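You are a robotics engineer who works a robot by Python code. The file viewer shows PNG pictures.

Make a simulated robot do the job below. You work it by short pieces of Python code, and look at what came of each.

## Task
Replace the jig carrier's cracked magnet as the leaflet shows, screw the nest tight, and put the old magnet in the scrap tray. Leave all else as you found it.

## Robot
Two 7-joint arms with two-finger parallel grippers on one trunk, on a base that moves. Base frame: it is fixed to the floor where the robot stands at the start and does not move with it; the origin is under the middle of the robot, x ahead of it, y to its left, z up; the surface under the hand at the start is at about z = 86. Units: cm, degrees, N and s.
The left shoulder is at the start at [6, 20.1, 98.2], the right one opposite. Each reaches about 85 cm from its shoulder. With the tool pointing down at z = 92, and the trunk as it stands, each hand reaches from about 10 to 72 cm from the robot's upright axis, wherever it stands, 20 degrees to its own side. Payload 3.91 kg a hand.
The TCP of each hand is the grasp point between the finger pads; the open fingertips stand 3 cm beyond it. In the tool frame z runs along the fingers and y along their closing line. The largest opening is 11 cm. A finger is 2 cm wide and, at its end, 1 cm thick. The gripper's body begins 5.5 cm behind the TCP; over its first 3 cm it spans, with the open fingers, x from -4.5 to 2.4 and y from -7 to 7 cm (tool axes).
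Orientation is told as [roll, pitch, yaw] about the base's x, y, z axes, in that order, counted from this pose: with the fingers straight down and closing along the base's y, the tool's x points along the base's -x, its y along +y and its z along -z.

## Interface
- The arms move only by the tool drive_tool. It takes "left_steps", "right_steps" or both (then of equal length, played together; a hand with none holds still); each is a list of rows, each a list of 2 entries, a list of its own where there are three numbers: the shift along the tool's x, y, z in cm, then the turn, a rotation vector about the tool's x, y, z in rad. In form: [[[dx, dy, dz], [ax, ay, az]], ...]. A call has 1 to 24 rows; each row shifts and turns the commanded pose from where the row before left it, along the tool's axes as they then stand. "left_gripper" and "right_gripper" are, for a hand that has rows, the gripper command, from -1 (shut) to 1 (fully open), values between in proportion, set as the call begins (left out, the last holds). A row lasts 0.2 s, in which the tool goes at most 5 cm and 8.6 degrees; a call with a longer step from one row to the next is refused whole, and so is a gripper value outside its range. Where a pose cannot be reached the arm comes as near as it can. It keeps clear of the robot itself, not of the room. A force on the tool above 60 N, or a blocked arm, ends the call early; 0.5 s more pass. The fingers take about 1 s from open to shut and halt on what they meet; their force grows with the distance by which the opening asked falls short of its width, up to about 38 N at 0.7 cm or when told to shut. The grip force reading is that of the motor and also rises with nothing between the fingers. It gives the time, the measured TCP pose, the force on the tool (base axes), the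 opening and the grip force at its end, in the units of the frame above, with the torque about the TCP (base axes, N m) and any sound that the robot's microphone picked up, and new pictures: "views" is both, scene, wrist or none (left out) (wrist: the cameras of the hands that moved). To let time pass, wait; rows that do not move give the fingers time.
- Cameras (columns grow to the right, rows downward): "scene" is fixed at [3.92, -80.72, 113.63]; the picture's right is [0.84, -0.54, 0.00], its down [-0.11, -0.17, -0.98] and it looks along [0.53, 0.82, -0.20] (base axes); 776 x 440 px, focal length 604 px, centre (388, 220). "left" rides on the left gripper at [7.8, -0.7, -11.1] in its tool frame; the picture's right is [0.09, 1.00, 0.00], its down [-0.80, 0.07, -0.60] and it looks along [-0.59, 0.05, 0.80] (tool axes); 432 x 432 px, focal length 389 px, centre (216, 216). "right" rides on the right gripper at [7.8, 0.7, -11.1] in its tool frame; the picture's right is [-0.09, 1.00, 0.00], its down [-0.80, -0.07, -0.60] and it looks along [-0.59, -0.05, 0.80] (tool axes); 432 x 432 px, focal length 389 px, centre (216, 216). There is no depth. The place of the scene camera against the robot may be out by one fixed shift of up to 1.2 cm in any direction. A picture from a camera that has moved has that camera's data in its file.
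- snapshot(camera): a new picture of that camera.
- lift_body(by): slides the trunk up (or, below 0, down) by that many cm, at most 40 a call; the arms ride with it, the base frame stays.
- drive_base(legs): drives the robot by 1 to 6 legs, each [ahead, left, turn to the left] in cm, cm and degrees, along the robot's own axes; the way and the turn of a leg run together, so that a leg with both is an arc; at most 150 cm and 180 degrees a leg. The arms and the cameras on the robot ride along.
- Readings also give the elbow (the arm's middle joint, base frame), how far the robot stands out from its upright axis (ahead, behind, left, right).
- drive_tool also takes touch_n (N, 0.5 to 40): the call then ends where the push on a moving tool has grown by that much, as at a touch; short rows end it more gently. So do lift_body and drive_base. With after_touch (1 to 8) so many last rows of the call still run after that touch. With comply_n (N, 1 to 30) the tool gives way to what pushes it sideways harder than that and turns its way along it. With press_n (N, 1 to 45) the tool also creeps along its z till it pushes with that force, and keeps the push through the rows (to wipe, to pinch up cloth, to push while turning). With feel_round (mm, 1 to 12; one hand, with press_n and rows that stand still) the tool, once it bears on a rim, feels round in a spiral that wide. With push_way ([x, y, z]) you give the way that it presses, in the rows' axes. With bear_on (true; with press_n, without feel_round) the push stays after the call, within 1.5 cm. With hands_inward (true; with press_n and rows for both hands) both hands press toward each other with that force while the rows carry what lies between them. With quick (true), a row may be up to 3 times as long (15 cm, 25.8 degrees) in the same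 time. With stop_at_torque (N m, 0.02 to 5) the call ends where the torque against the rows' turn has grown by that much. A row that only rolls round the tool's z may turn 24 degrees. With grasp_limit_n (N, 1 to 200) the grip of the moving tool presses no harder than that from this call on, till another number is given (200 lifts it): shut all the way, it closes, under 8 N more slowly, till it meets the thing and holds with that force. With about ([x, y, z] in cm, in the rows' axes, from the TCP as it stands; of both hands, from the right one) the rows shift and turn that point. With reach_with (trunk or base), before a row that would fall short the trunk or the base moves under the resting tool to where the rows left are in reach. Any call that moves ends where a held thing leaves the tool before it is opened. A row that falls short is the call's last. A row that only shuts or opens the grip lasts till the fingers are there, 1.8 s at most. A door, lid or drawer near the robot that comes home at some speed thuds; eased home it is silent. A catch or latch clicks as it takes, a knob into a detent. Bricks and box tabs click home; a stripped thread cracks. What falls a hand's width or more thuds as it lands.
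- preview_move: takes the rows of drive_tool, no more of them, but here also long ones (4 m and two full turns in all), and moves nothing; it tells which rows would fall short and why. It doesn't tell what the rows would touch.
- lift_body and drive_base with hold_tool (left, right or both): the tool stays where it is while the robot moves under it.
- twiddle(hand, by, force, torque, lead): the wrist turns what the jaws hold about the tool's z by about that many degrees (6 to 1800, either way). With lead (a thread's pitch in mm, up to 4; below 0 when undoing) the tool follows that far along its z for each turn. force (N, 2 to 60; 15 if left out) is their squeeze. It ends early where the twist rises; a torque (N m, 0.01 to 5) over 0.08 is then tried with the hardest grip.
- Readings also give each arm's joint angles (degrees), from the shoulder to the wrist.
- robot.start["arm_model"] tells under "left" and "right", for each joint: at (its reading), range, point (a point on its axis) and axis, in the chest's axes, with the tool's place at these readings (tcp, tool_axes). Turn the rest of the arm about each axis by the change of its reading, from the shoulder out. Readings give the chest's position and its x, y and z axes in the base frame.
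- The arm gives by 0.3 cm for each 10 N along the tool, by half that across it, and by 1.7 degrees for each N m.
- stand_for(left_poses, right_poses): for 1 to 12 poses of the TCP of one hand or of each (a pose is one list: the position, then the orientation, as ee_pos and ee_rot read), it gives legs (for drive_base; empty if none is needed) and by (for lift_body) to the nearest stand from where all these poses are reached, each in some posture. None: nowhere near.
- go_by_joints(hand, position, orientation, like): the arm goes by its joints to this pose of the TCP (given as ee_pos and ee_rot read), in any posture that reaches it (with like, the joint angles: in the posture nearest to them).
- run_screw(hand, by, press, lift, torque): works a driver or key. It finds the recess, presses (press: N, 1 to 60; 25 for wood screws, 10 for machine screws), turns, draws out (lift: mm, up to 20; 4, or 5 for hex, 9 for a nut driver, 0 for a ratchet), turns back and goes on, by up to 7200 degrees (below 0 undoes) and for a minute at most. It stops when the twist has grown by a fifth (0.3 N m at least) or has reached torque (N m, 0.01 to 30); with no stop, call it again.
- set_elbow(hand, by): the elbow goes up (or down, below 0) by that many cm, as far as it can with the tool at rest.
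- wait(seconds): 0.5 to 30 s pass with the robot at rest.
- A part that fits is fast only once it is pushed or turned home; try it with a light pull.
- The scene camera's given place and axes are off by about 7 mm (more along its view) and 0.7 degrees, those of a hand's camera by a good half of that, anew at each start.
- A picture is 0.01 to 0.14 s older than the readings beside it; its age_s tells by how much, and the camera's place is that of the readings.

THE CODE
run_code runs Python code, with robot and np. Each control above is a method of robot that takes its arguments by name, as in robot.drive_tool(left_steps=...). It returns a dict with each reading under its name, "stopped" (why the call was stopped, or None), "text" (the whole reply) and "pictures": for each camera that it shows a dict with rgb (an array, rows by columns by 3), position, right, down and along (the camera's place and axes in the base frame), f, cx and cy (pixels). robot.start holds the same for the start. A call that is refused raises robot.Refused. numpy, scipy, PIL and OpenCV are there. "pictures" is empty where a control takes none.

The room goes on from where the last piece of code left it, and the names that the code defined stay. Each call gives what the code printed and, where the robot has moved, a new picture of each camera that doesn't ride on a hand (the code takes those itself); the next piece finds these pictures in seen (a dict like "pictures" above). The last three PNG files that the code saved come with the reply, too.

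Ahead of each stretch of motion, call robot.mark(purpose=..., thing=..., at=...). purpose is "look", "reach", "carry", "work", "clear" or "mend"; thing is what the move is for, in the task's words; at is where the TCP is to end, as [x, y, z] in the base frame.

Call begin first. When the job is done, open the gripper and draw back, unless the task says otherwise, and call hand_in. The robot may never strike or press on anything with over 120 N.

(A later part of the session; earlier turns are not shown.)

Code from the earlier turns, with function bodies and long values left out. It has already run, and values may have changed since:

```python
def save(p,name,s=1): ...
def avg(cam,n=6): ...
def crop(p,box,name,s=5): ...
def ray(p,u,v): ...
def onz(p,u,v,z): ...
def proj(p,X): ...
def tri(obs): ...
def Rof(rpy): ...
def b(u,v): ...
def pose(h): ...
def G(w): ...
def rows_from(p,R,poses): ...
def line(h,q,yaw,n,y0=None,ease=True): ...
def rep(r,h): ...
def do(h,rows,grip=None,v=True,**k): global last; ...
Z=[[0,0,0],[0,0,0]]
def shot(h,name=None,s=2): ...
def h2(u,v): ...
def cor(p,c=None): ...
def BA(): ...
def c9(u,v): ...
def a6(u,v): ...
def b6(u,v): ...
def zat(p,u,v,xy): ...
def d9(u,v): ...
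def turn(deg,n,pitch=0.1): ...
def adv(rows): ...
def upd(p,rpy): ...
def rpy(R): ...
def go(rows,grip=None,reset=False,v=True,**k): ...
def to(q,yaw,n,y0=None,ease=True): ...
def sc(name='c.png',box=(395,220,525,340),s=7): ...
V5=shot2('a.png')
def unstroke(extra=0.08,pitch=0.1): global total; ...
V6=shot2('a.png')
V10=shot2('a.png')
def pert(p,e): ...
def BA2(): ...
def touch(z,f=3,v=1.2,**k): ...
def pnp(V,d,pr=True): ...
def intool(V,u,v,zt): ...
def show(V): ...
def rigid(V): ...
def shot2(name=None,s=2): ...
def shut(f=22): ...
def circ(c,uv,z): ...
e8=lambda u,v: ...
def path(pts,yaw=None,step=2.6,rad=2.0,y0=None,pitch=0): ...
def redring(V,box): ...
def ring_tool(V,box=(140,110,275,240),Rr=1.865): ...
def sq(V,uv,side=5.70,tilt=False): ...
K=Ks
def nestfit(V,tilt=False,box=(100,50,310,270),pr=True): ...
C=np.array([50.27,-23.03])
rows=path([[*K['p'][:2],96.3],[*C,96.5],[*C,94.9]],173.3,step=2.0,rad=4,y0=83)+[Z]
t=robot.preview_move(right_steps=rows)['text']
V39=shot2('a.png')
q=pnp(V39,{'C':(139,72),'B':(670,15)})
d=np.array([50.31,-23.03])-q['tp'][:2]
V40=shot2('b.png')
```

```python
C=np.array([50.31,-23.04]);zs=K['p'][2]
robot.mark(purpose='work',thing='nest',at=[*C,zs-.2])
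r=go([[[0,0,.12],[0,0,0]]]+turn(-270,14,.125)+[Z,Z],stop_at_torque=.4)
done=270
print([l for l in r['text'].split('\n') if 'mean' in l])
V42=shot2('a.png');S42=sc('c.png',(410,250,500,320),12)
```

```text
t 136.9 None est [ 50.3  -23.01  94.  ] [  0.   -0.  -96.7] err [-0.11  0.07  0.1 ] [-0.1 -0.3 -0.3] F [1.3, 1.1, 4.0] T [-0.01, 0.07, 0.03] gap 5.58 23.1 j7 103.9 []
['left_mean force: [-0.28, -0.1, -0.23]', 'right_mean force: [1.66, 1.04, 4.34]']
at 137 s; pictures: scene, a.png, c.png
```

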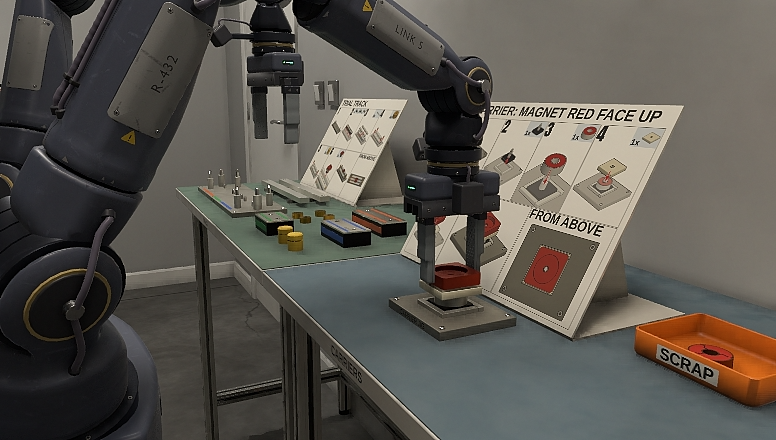

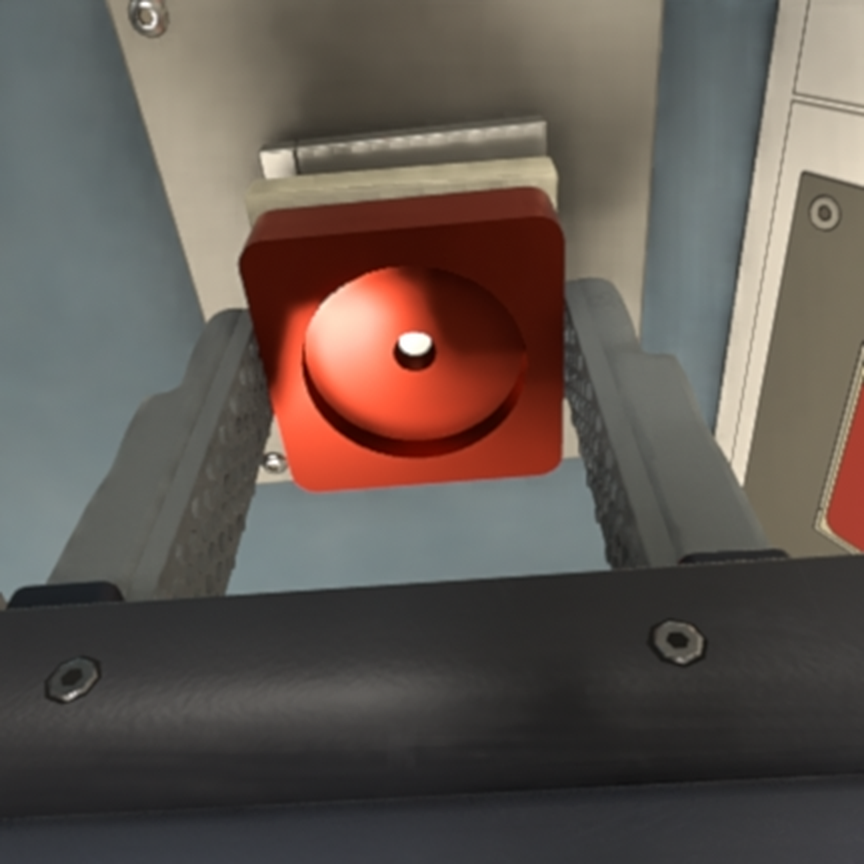

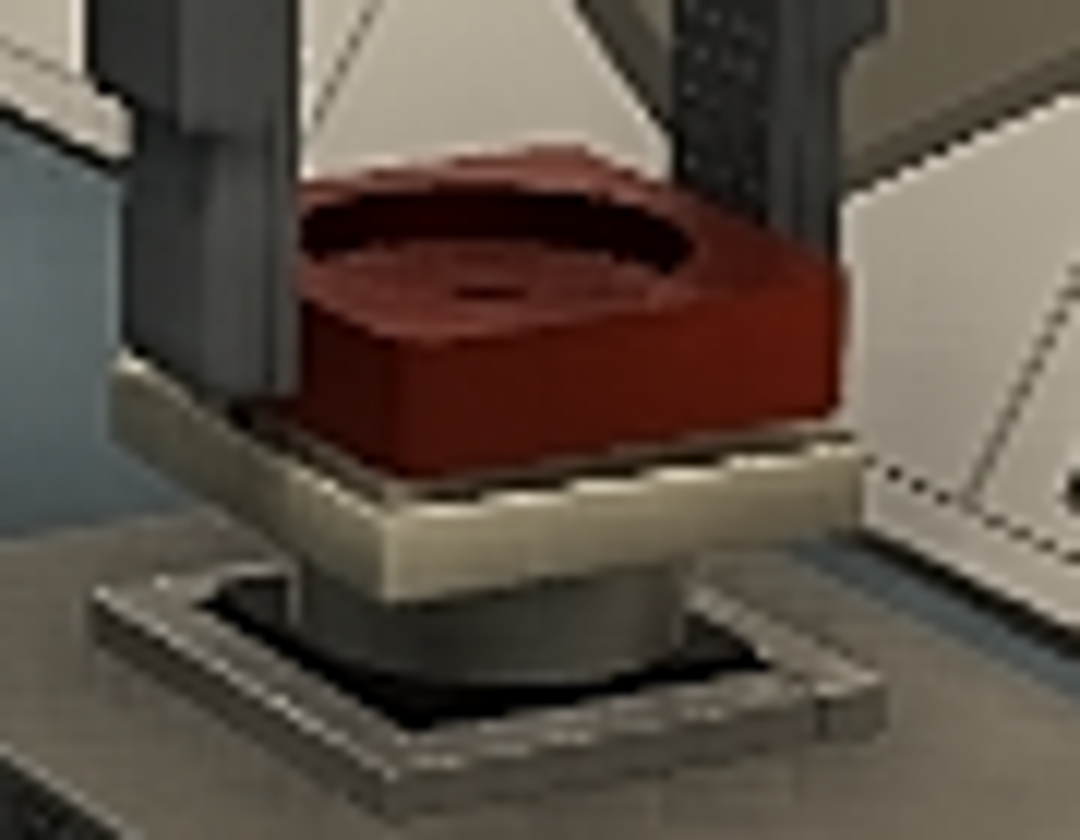

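```python
C=np.array([50.31,-23.03])
def restroke(deg=270,n=12,tq=.4):
    global done
    z=max(93.82,94.18-.125*done/360)
    robot.mark(purpose='work',thing='nest',at=[*C,z-.09])
    r=go([Z]+to([*C,z],173.3,12,y0=-96,ease=False),grip=G(8.6),v=False,grasp_limit_n=200)
    if r['stopped']: print(r['text']);return r
    r=shut(200)
    r=go(turn(-deg,n,.125),stop_at_torque=tq)
    done+=deg;print(done);return r
r=restroke()
if not r['stopped']: r=restroke()
V43=shot2('a.png');S43=sc('c.png',(410,250,500,320),12)
```

```text
t 142.4 None est [ 50.27 -23.09  94.09] [  0.    0.  173.3] err [-0.08 -0.11  0.03] [-0.1 -0.1  0.1] F [-0.1, 0.3, 2.3] T [0.0, -0.04, 0.01] gap 5.59 37.3 j7 -148.0 []
t 145.2 None est [ 50.25 -23.11  94.  ] [  0.    0.  -96.7] err [-0.08 -0.08  0.03] [ 0.1  0.  -0.1] F [-0.8, -1.8, 3.0] T [-0.02, -0.07, 0.03] gap 5.59 37.6 j7 103.3 []
540
t 150.3 None est [ 50.31 -23.01  93.98] [  0.   -0.  173.3] err [-0.02  0.08  0.09] [ 0.   0.2 -0.1] F [0.1, -1.2, 1.6] T [0.07, 0.01, 0.0] gap 5.58 37.3 j7 -148.3 []
t 153.2 None est [ 50.32 -22.98  93.9 ] [ -0.1  -0.  -96.7] err [0.08 0.11 0.05] [-0.2  0.4 -0.2] F [-0.7, -0.9, 3.8] T [-0.09, 0.08, 0.05] gap 5.58 37.6 j7 103.8 []
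810
at 153 s; pictures: scene, a.png, c.png
```

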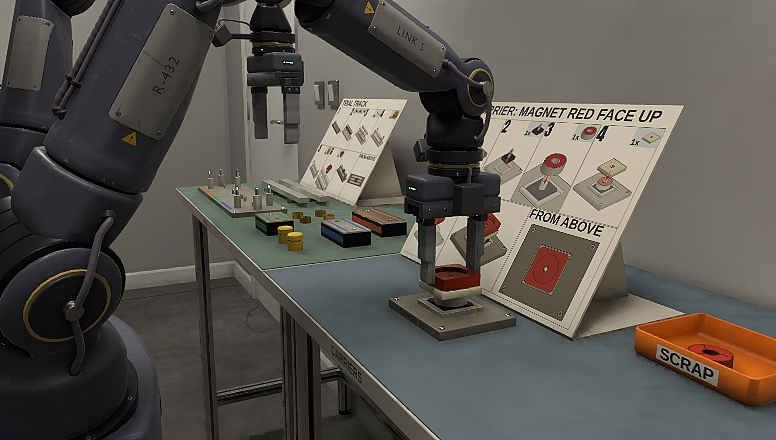

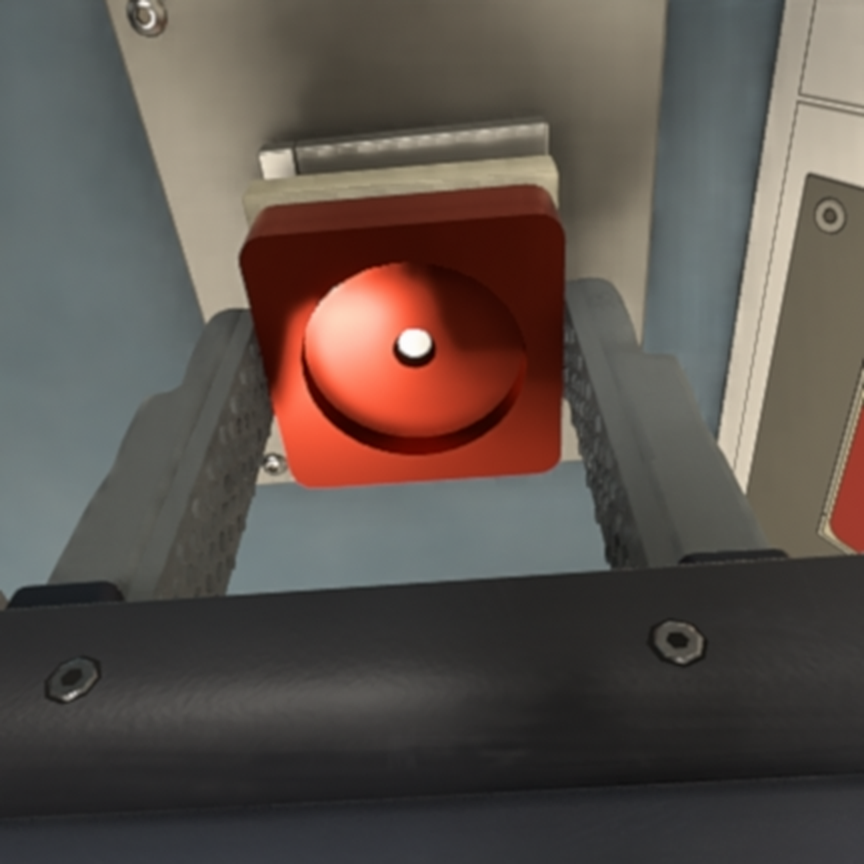

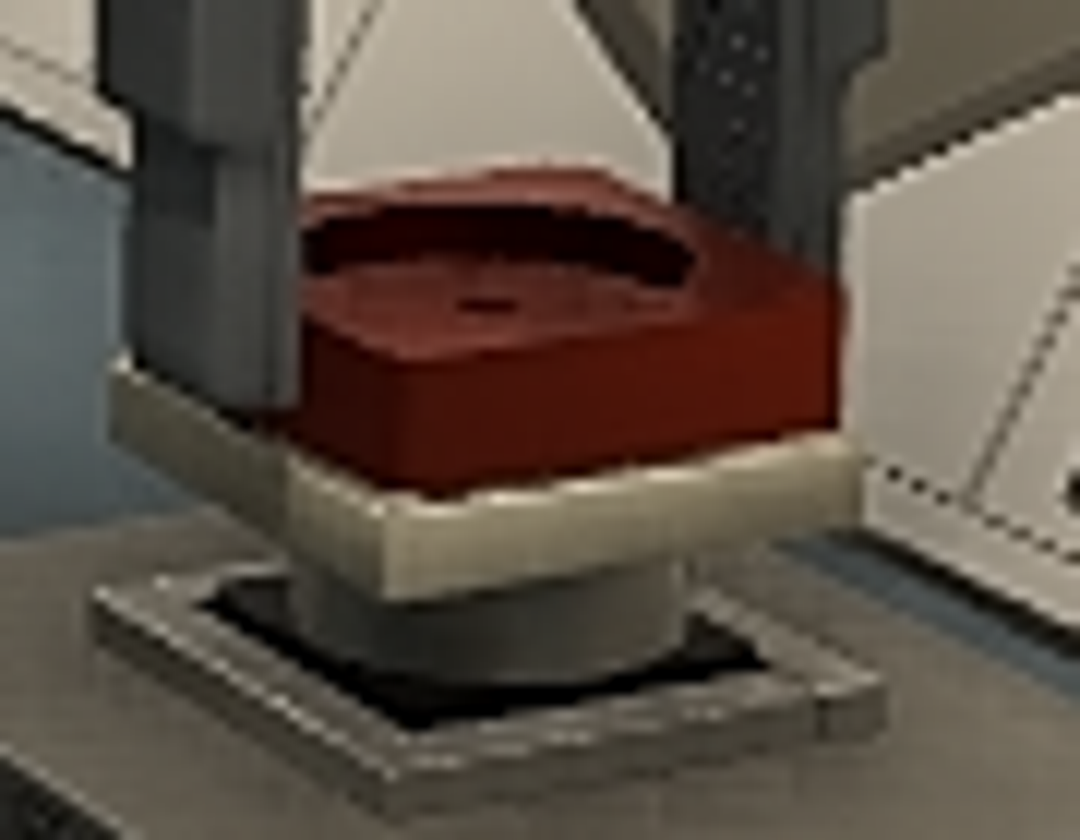

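```python
C=np.array([50.29,-23.04])
r=restroke(225,11,.25)
if not r['stopped']:
    r=go(turn(-144,24,.125),stop_at_torque=.25)
print(r['right_ee_rot'])
V44=shot2('a.png');S44=sc('c.png',(410,250,500,320),12)
```

```text
t 158.6 None est [ 50.3  -22.99  93.89] [ -0.    0.  173.3] err [0.05 0.02 0.01] [-0.  -0.1 -0.2] F [-0.1, -2.1, 2.0] T [0.01, -0.04, 0.01] gap 5.58 37.3 j7 -147.7 []
t 161.2 None est [ 50.3  -22.99  93.8 ] [  0.   -0.  -51.7] err [ 0.01  0.01 -0.07] [-0.1  0.3 -0.3] F [0.9, -0.8, 3.5] T [-0.19, 0.17, 0.06] gap 5.58 37.6 j7 61.8 []
1035
t 163.9 stopped in row 10 (right hand): the torque grew by the amount asked; the commanded pose is now the measured one est [ 50.29 -22.99  93.72] [-3.00e-01  1.00e-01 -1.07e+02] err [-0.01  0.   -0.03] [ 0.3  0.1 88.7] F [0.4, -0.5, 0.3] T [-0.02, -0.01, -0.01] gap 5.58 37.9 j7 112.1 []
[-0.3, 0.1, -107.0]
at 164 s; pictures: scene, a.png, c.png
```

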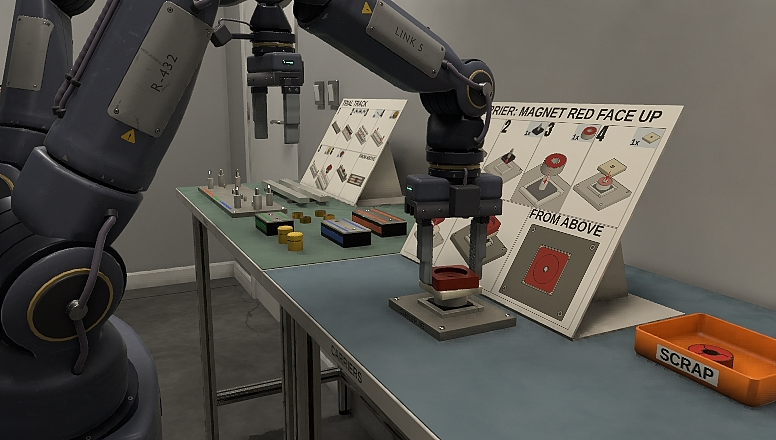

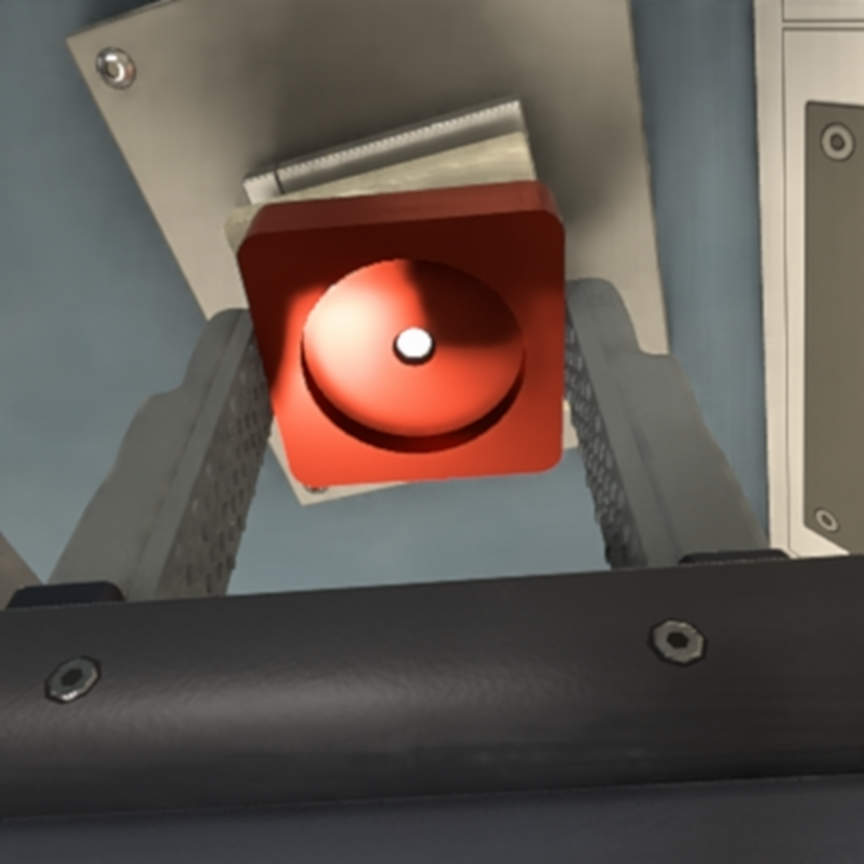

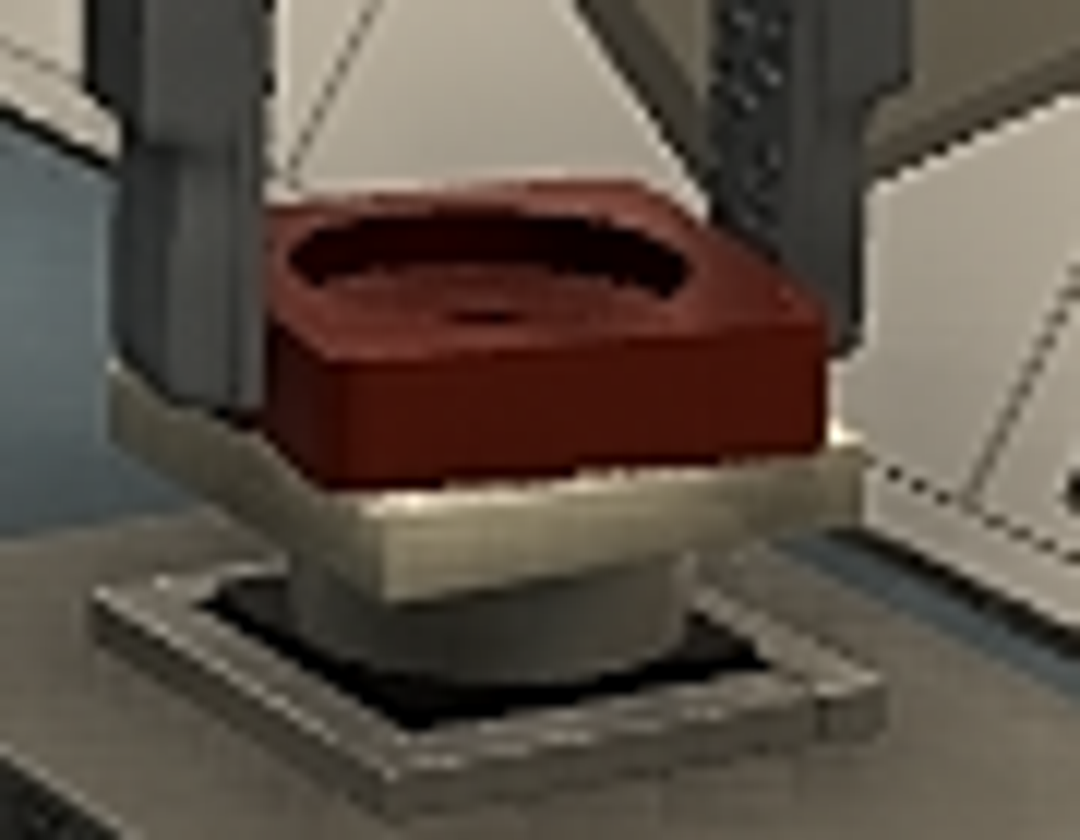

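```python
r=go(turn(-3,3,.125)+[Z],stop_at_torque=.9)
print(r['right_ee_rot'],r['text'][r['text'].find('right_ee_pos'):])
V45=shot2('a.png')
```

```text
t 165.3 None est [ 50.28 -23.    93.72] [-3.000e-01  1.000e-01 -1.095e+02] err [-0.01 -0.02  0.  ] [ 0.  -0.   0.9] F [0.1, -1.0, -2.6] T [-0.01, -0.06, 0.27] gap 5.58 37.6 j7 114.0 []
[-0.3, 0.1, -109.1] right_ee_pos: [50.28, -23.01, 93.72]
right_ee_rot: [-0.3, 0.1, -109.1]
right_force: [0.1, -1.0, -2.6]
right_torque: [-0.01, -0.06, 0.27]
right_finger_gap: 5.58
right_grip_force: 37.6
right_joint angles: [-17.4, 29.7, -19.8, 87.1, -11.3, 65.3, 114.0]
right_elbow: [21.78, -25.47, 127.42]
right joints allow a turn about the tool's z of: [110.0, -310.0]
trunk travel left (down, up): [-42.6, 16.4]
robot x, y, heading: [-0.05, -0.18, -0.1]
stands out: [56.4, 28.7, 33.2, 31.2]
chest position: [0.24, 0.07, 98.16]
chest axes: [[1.0, 0.0, -0.0021], [0.0, 1.0, 0.0004], [0.0021, -0.0004, 1.0]]
at 165 s; pictures: scene, a.png
```

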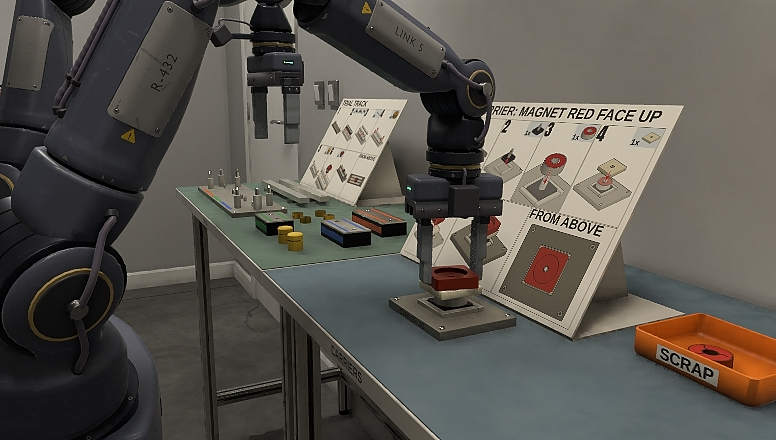

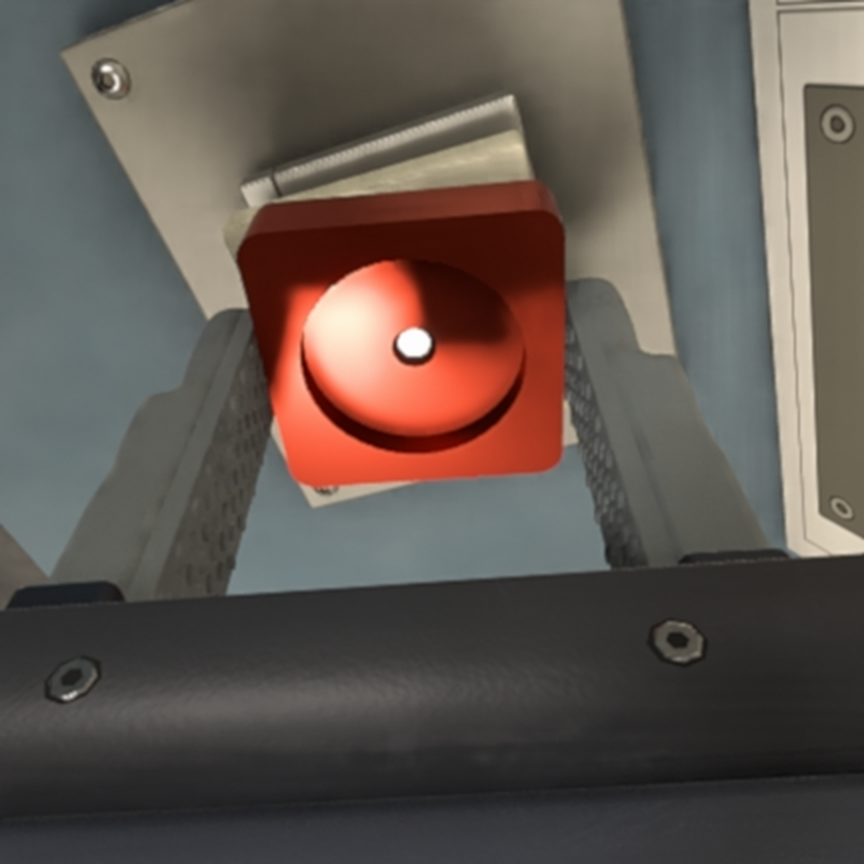

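```python
r=go(turn(-5,5,.125)+[Z],stop_at_torque=.6)
print(r['right_ee_rot'],r['text'].split('\n')[-2:])
V46=shot2('a.png')
```

```text
t 166.6 None est [ 50.28 -23.    93.72] [-3.000e-01  1.000e-01 -1.144e+02] err [-0.02 -0.01  0.01] [ 0.  -0.   0.5] F [0.4, -0.1, -0.5] T [0.0, 0.01, 0.33] gap 5.58 38.3 j7 118.4 []
[-0.3, 0.1, -114.0] ['chest position: [0.22, 0.07, 98.17]', 'chest axes: [[1.0, -0.0001, -0.002], [0.0001, 1.0, 0.0004], [0.002, -0.0004, 1.0]]']
at 167 s; pictures: scene, a.png
```

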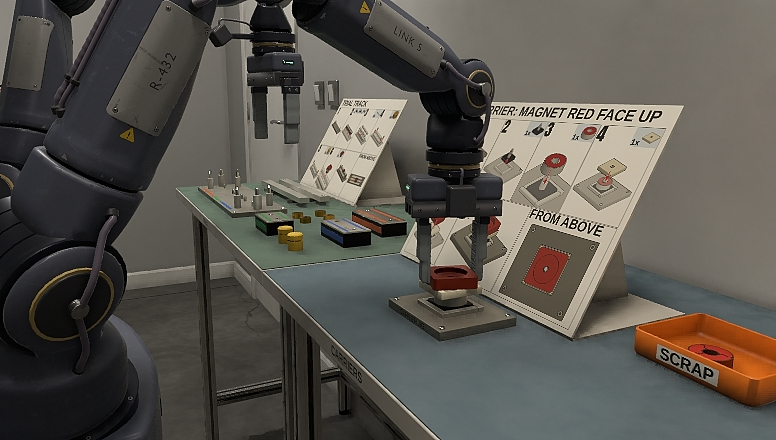

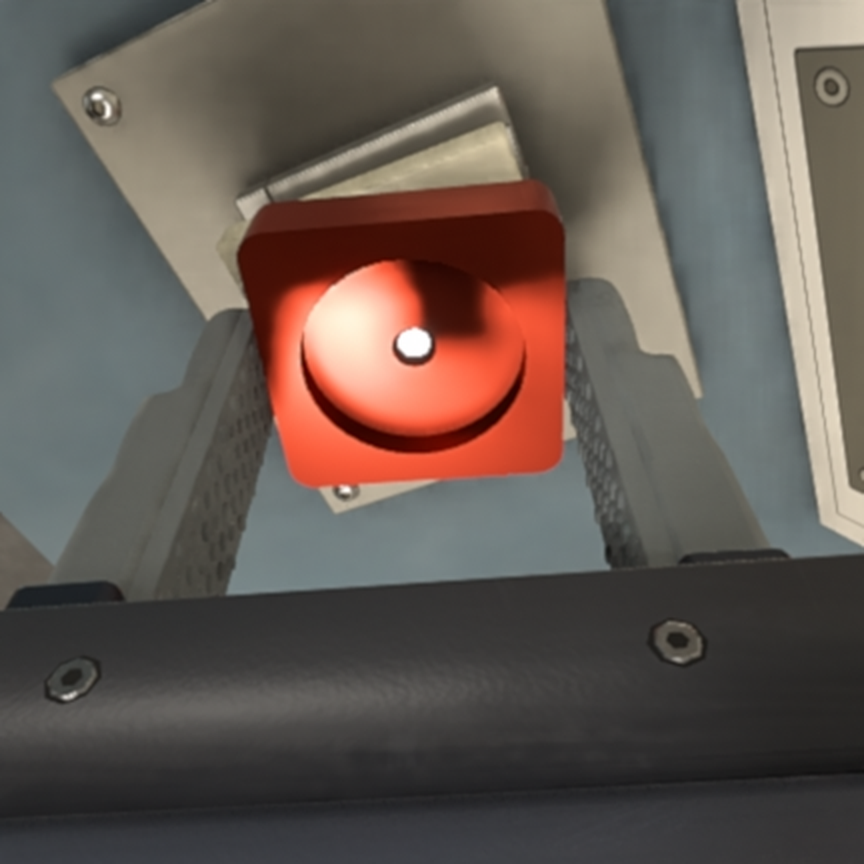

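```python
r=go(turn(-10,7,.125)+[Z],stop_at_torque=.45)
print(r['right_ee_rot'],r['text'].split('\n')[-1:])
V47=shot2('a.png')
```

```text
t 169.1 None est [ 50.27 -23.    93.72] [  -0.3    0.  -124.1] err [-0.01  0.    0.01] [-0.1 -0.1  1. ] F [0.1, 0.9, 0.1] T [-0.05, -0.03, 0.72] gap 5.58 37.6 j7 126.8 []
[-0.2, 0.0, -123.4] ['chest axes: [[1.0, 0.0002, -0.0021], [-0.0002, 1.0, 0.0002], [0.0021, -0.0002, 1.0]]']
at 169 s; pictures: scene, a.png
```

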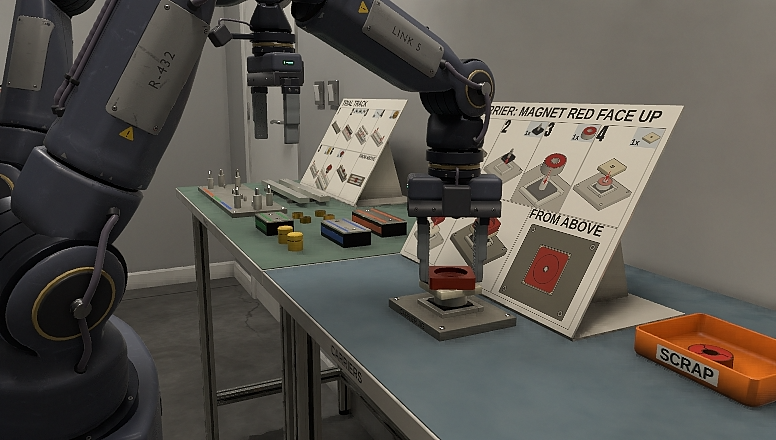

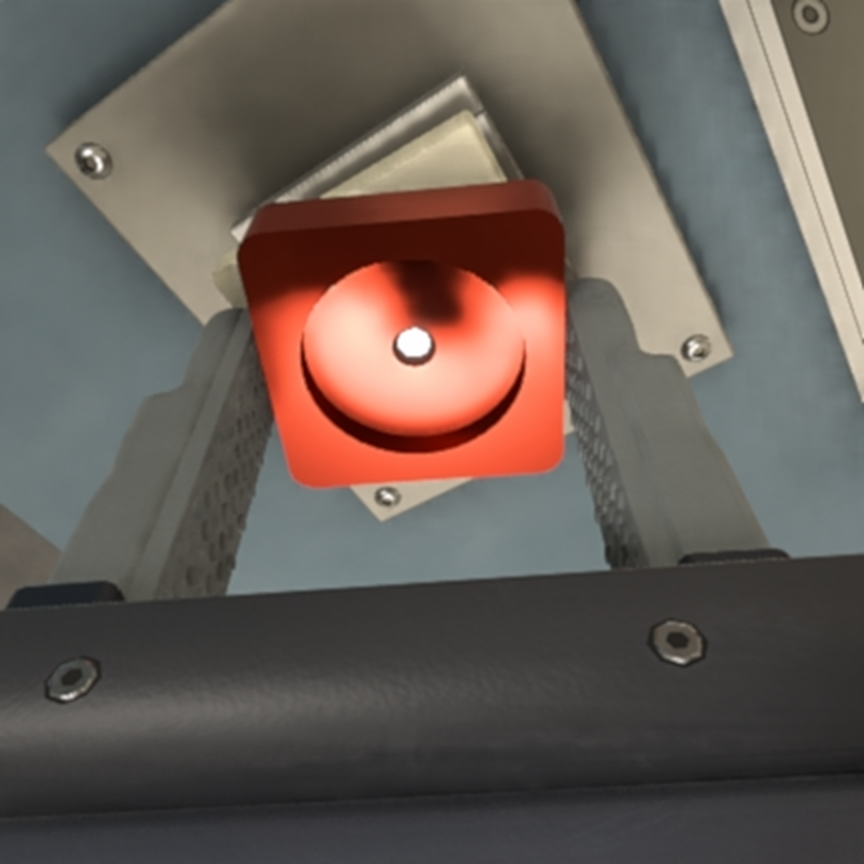

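```python
r=go(turn(-7,7,.125)+[Z],stop_at_torque=.3)
print(r['right_ee_rot'],r['text'].split('\n')[-1:])
V48=shot2('a.png')
```

```text
t 171.7 stopped in row 7 (right hand): the torque grew by the amount asked; the commanded pose is now the measured one est [ 50.28 -23.02  93.73] [-4.000e-01  1.000e-01 -1.292e+02] err [ 0.01 -0.02  0.01] [0.2 0.  1.9] F [-0.3, -1.1, -0.2] T [0.04, 0.0, 0.2] gap 5.58 37.7 j7 131.9 []
[-0.4, 0.1, -129.2] ['stopped in row 7 (right hand): the torque grew by the amount asked; the commanded pose is now the measured one']
at 172 s; pictures: scene, a.png
```

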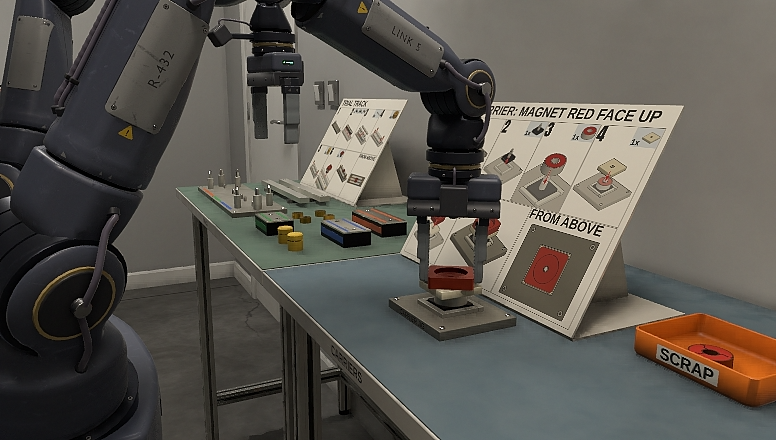

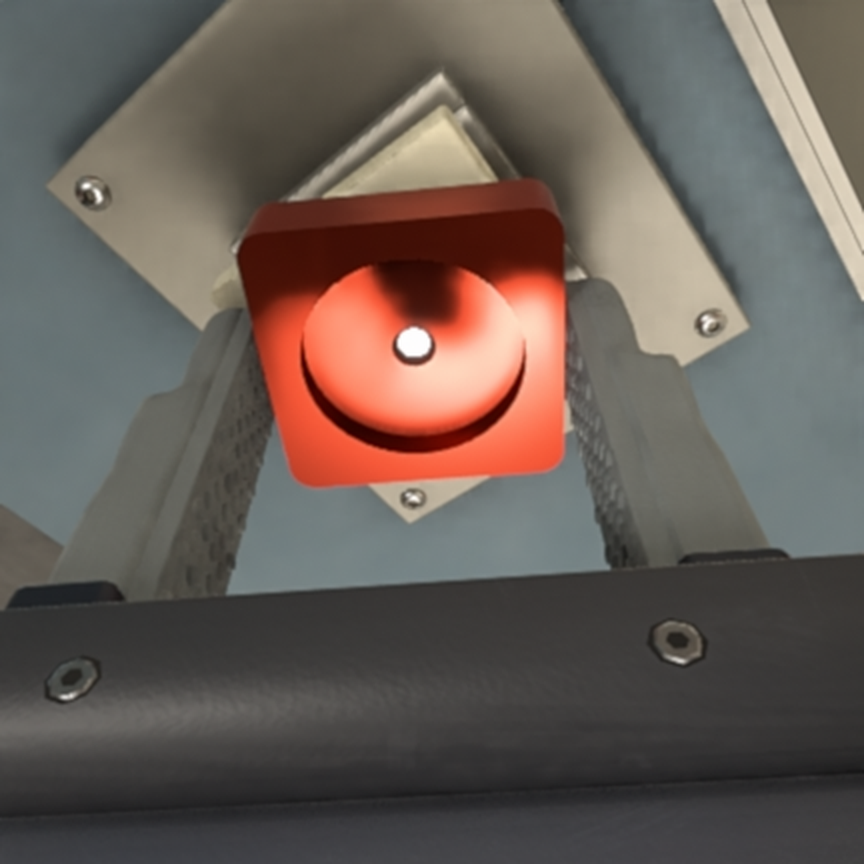

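```python
robot.mark(purpose='clear',thing='nest',at=[44,-30,106])
Ks=dict(K);up=[Z]+to([*K['p'][:2],96.5],-129.2,2,ease=False);adv(up)
rest=path([[*K['p'][:2],101],[44,-30,106]],-80,step=2.6,rad=4,y0=-129);K=Ks
r=go(up+rest,grip=1)
V49=shot2('a.png');S49=sc('c.png',(380,245,530,350),9);save(S49,'b.png',2)
```

```text
t 175.7 None est [ 43.99 -29.99 106.04] [  0.1   0.  -80.1] err [-0.03  0.02  0.08] [ 0.1 -0.1 -0.1] F [0.1, 0.5, -0.4] T [-0.03, -0.01, -0.02] gap 10.98 0.1 j7 79.6 []
at 176 s; pictures: scene, a.png, c.png, b.png
```

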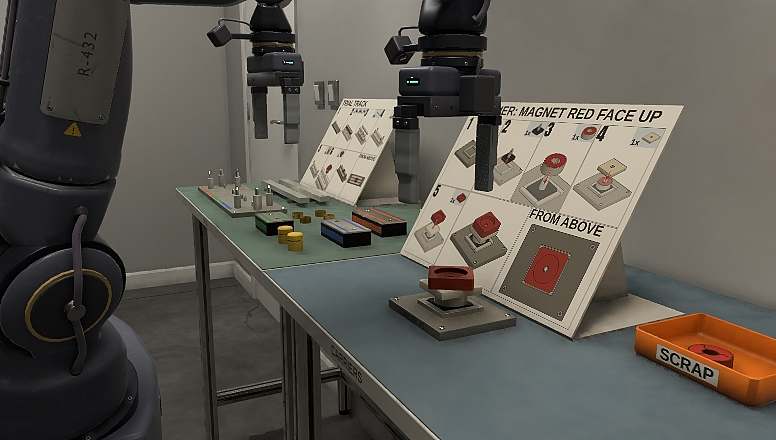

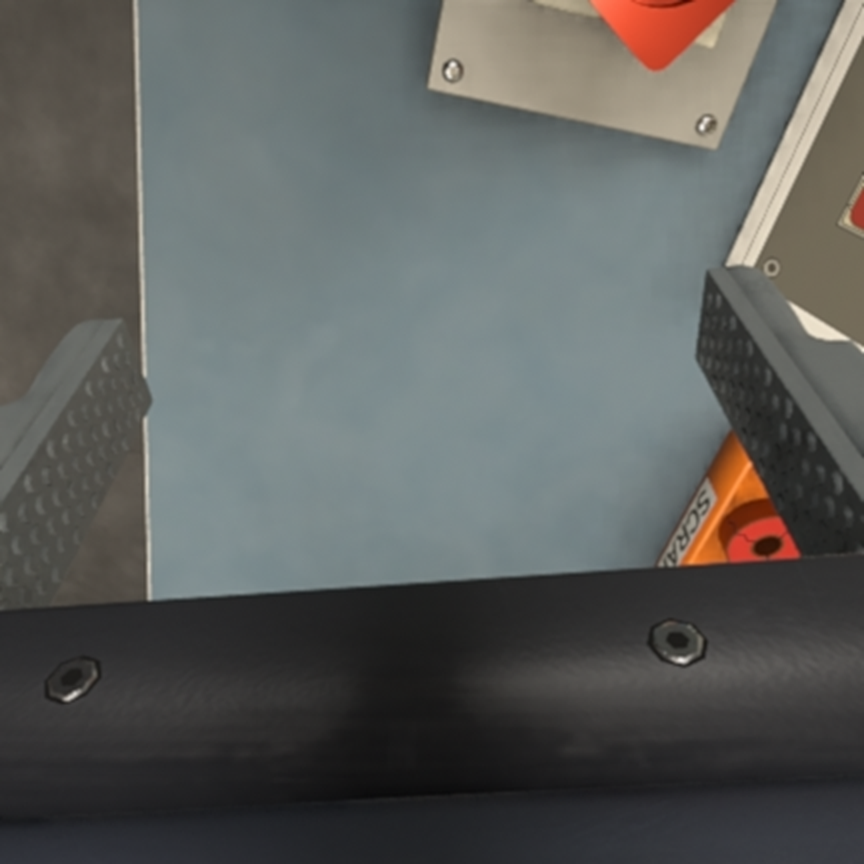

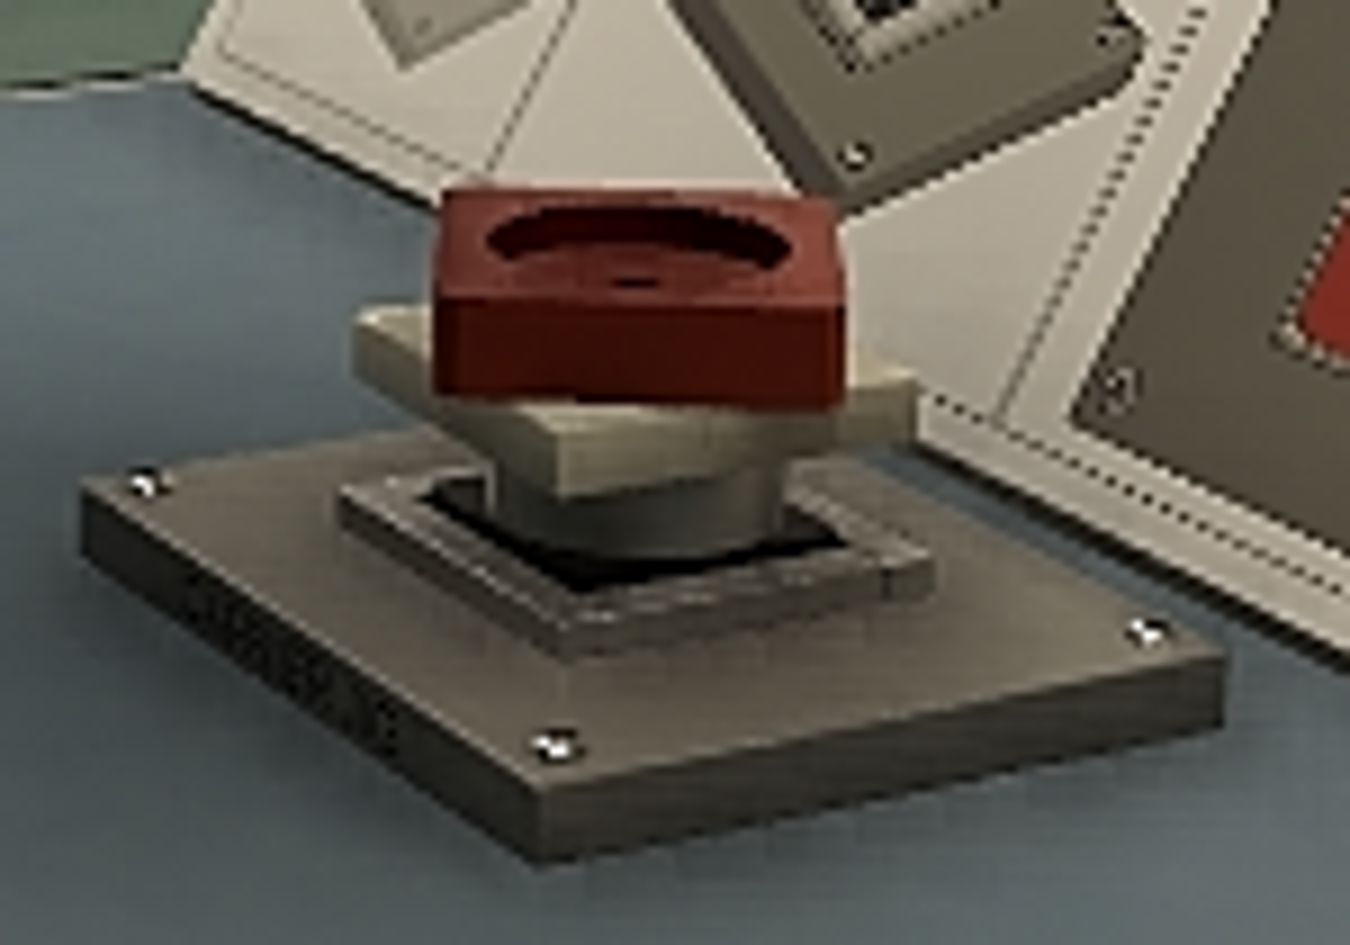

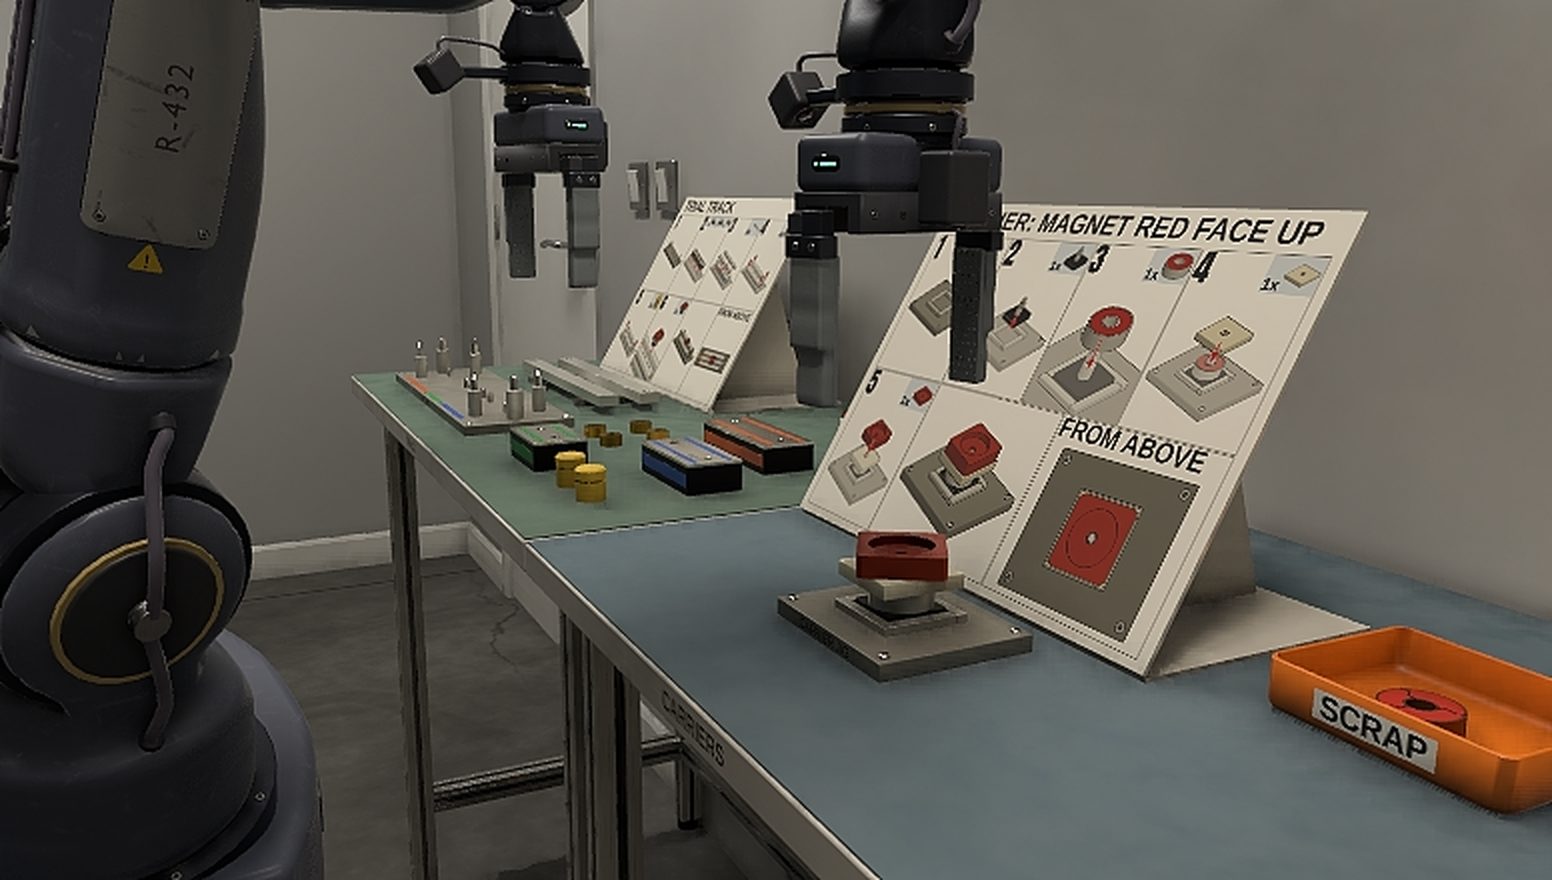

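Request:
hand_in()

```text
Handed in.
```

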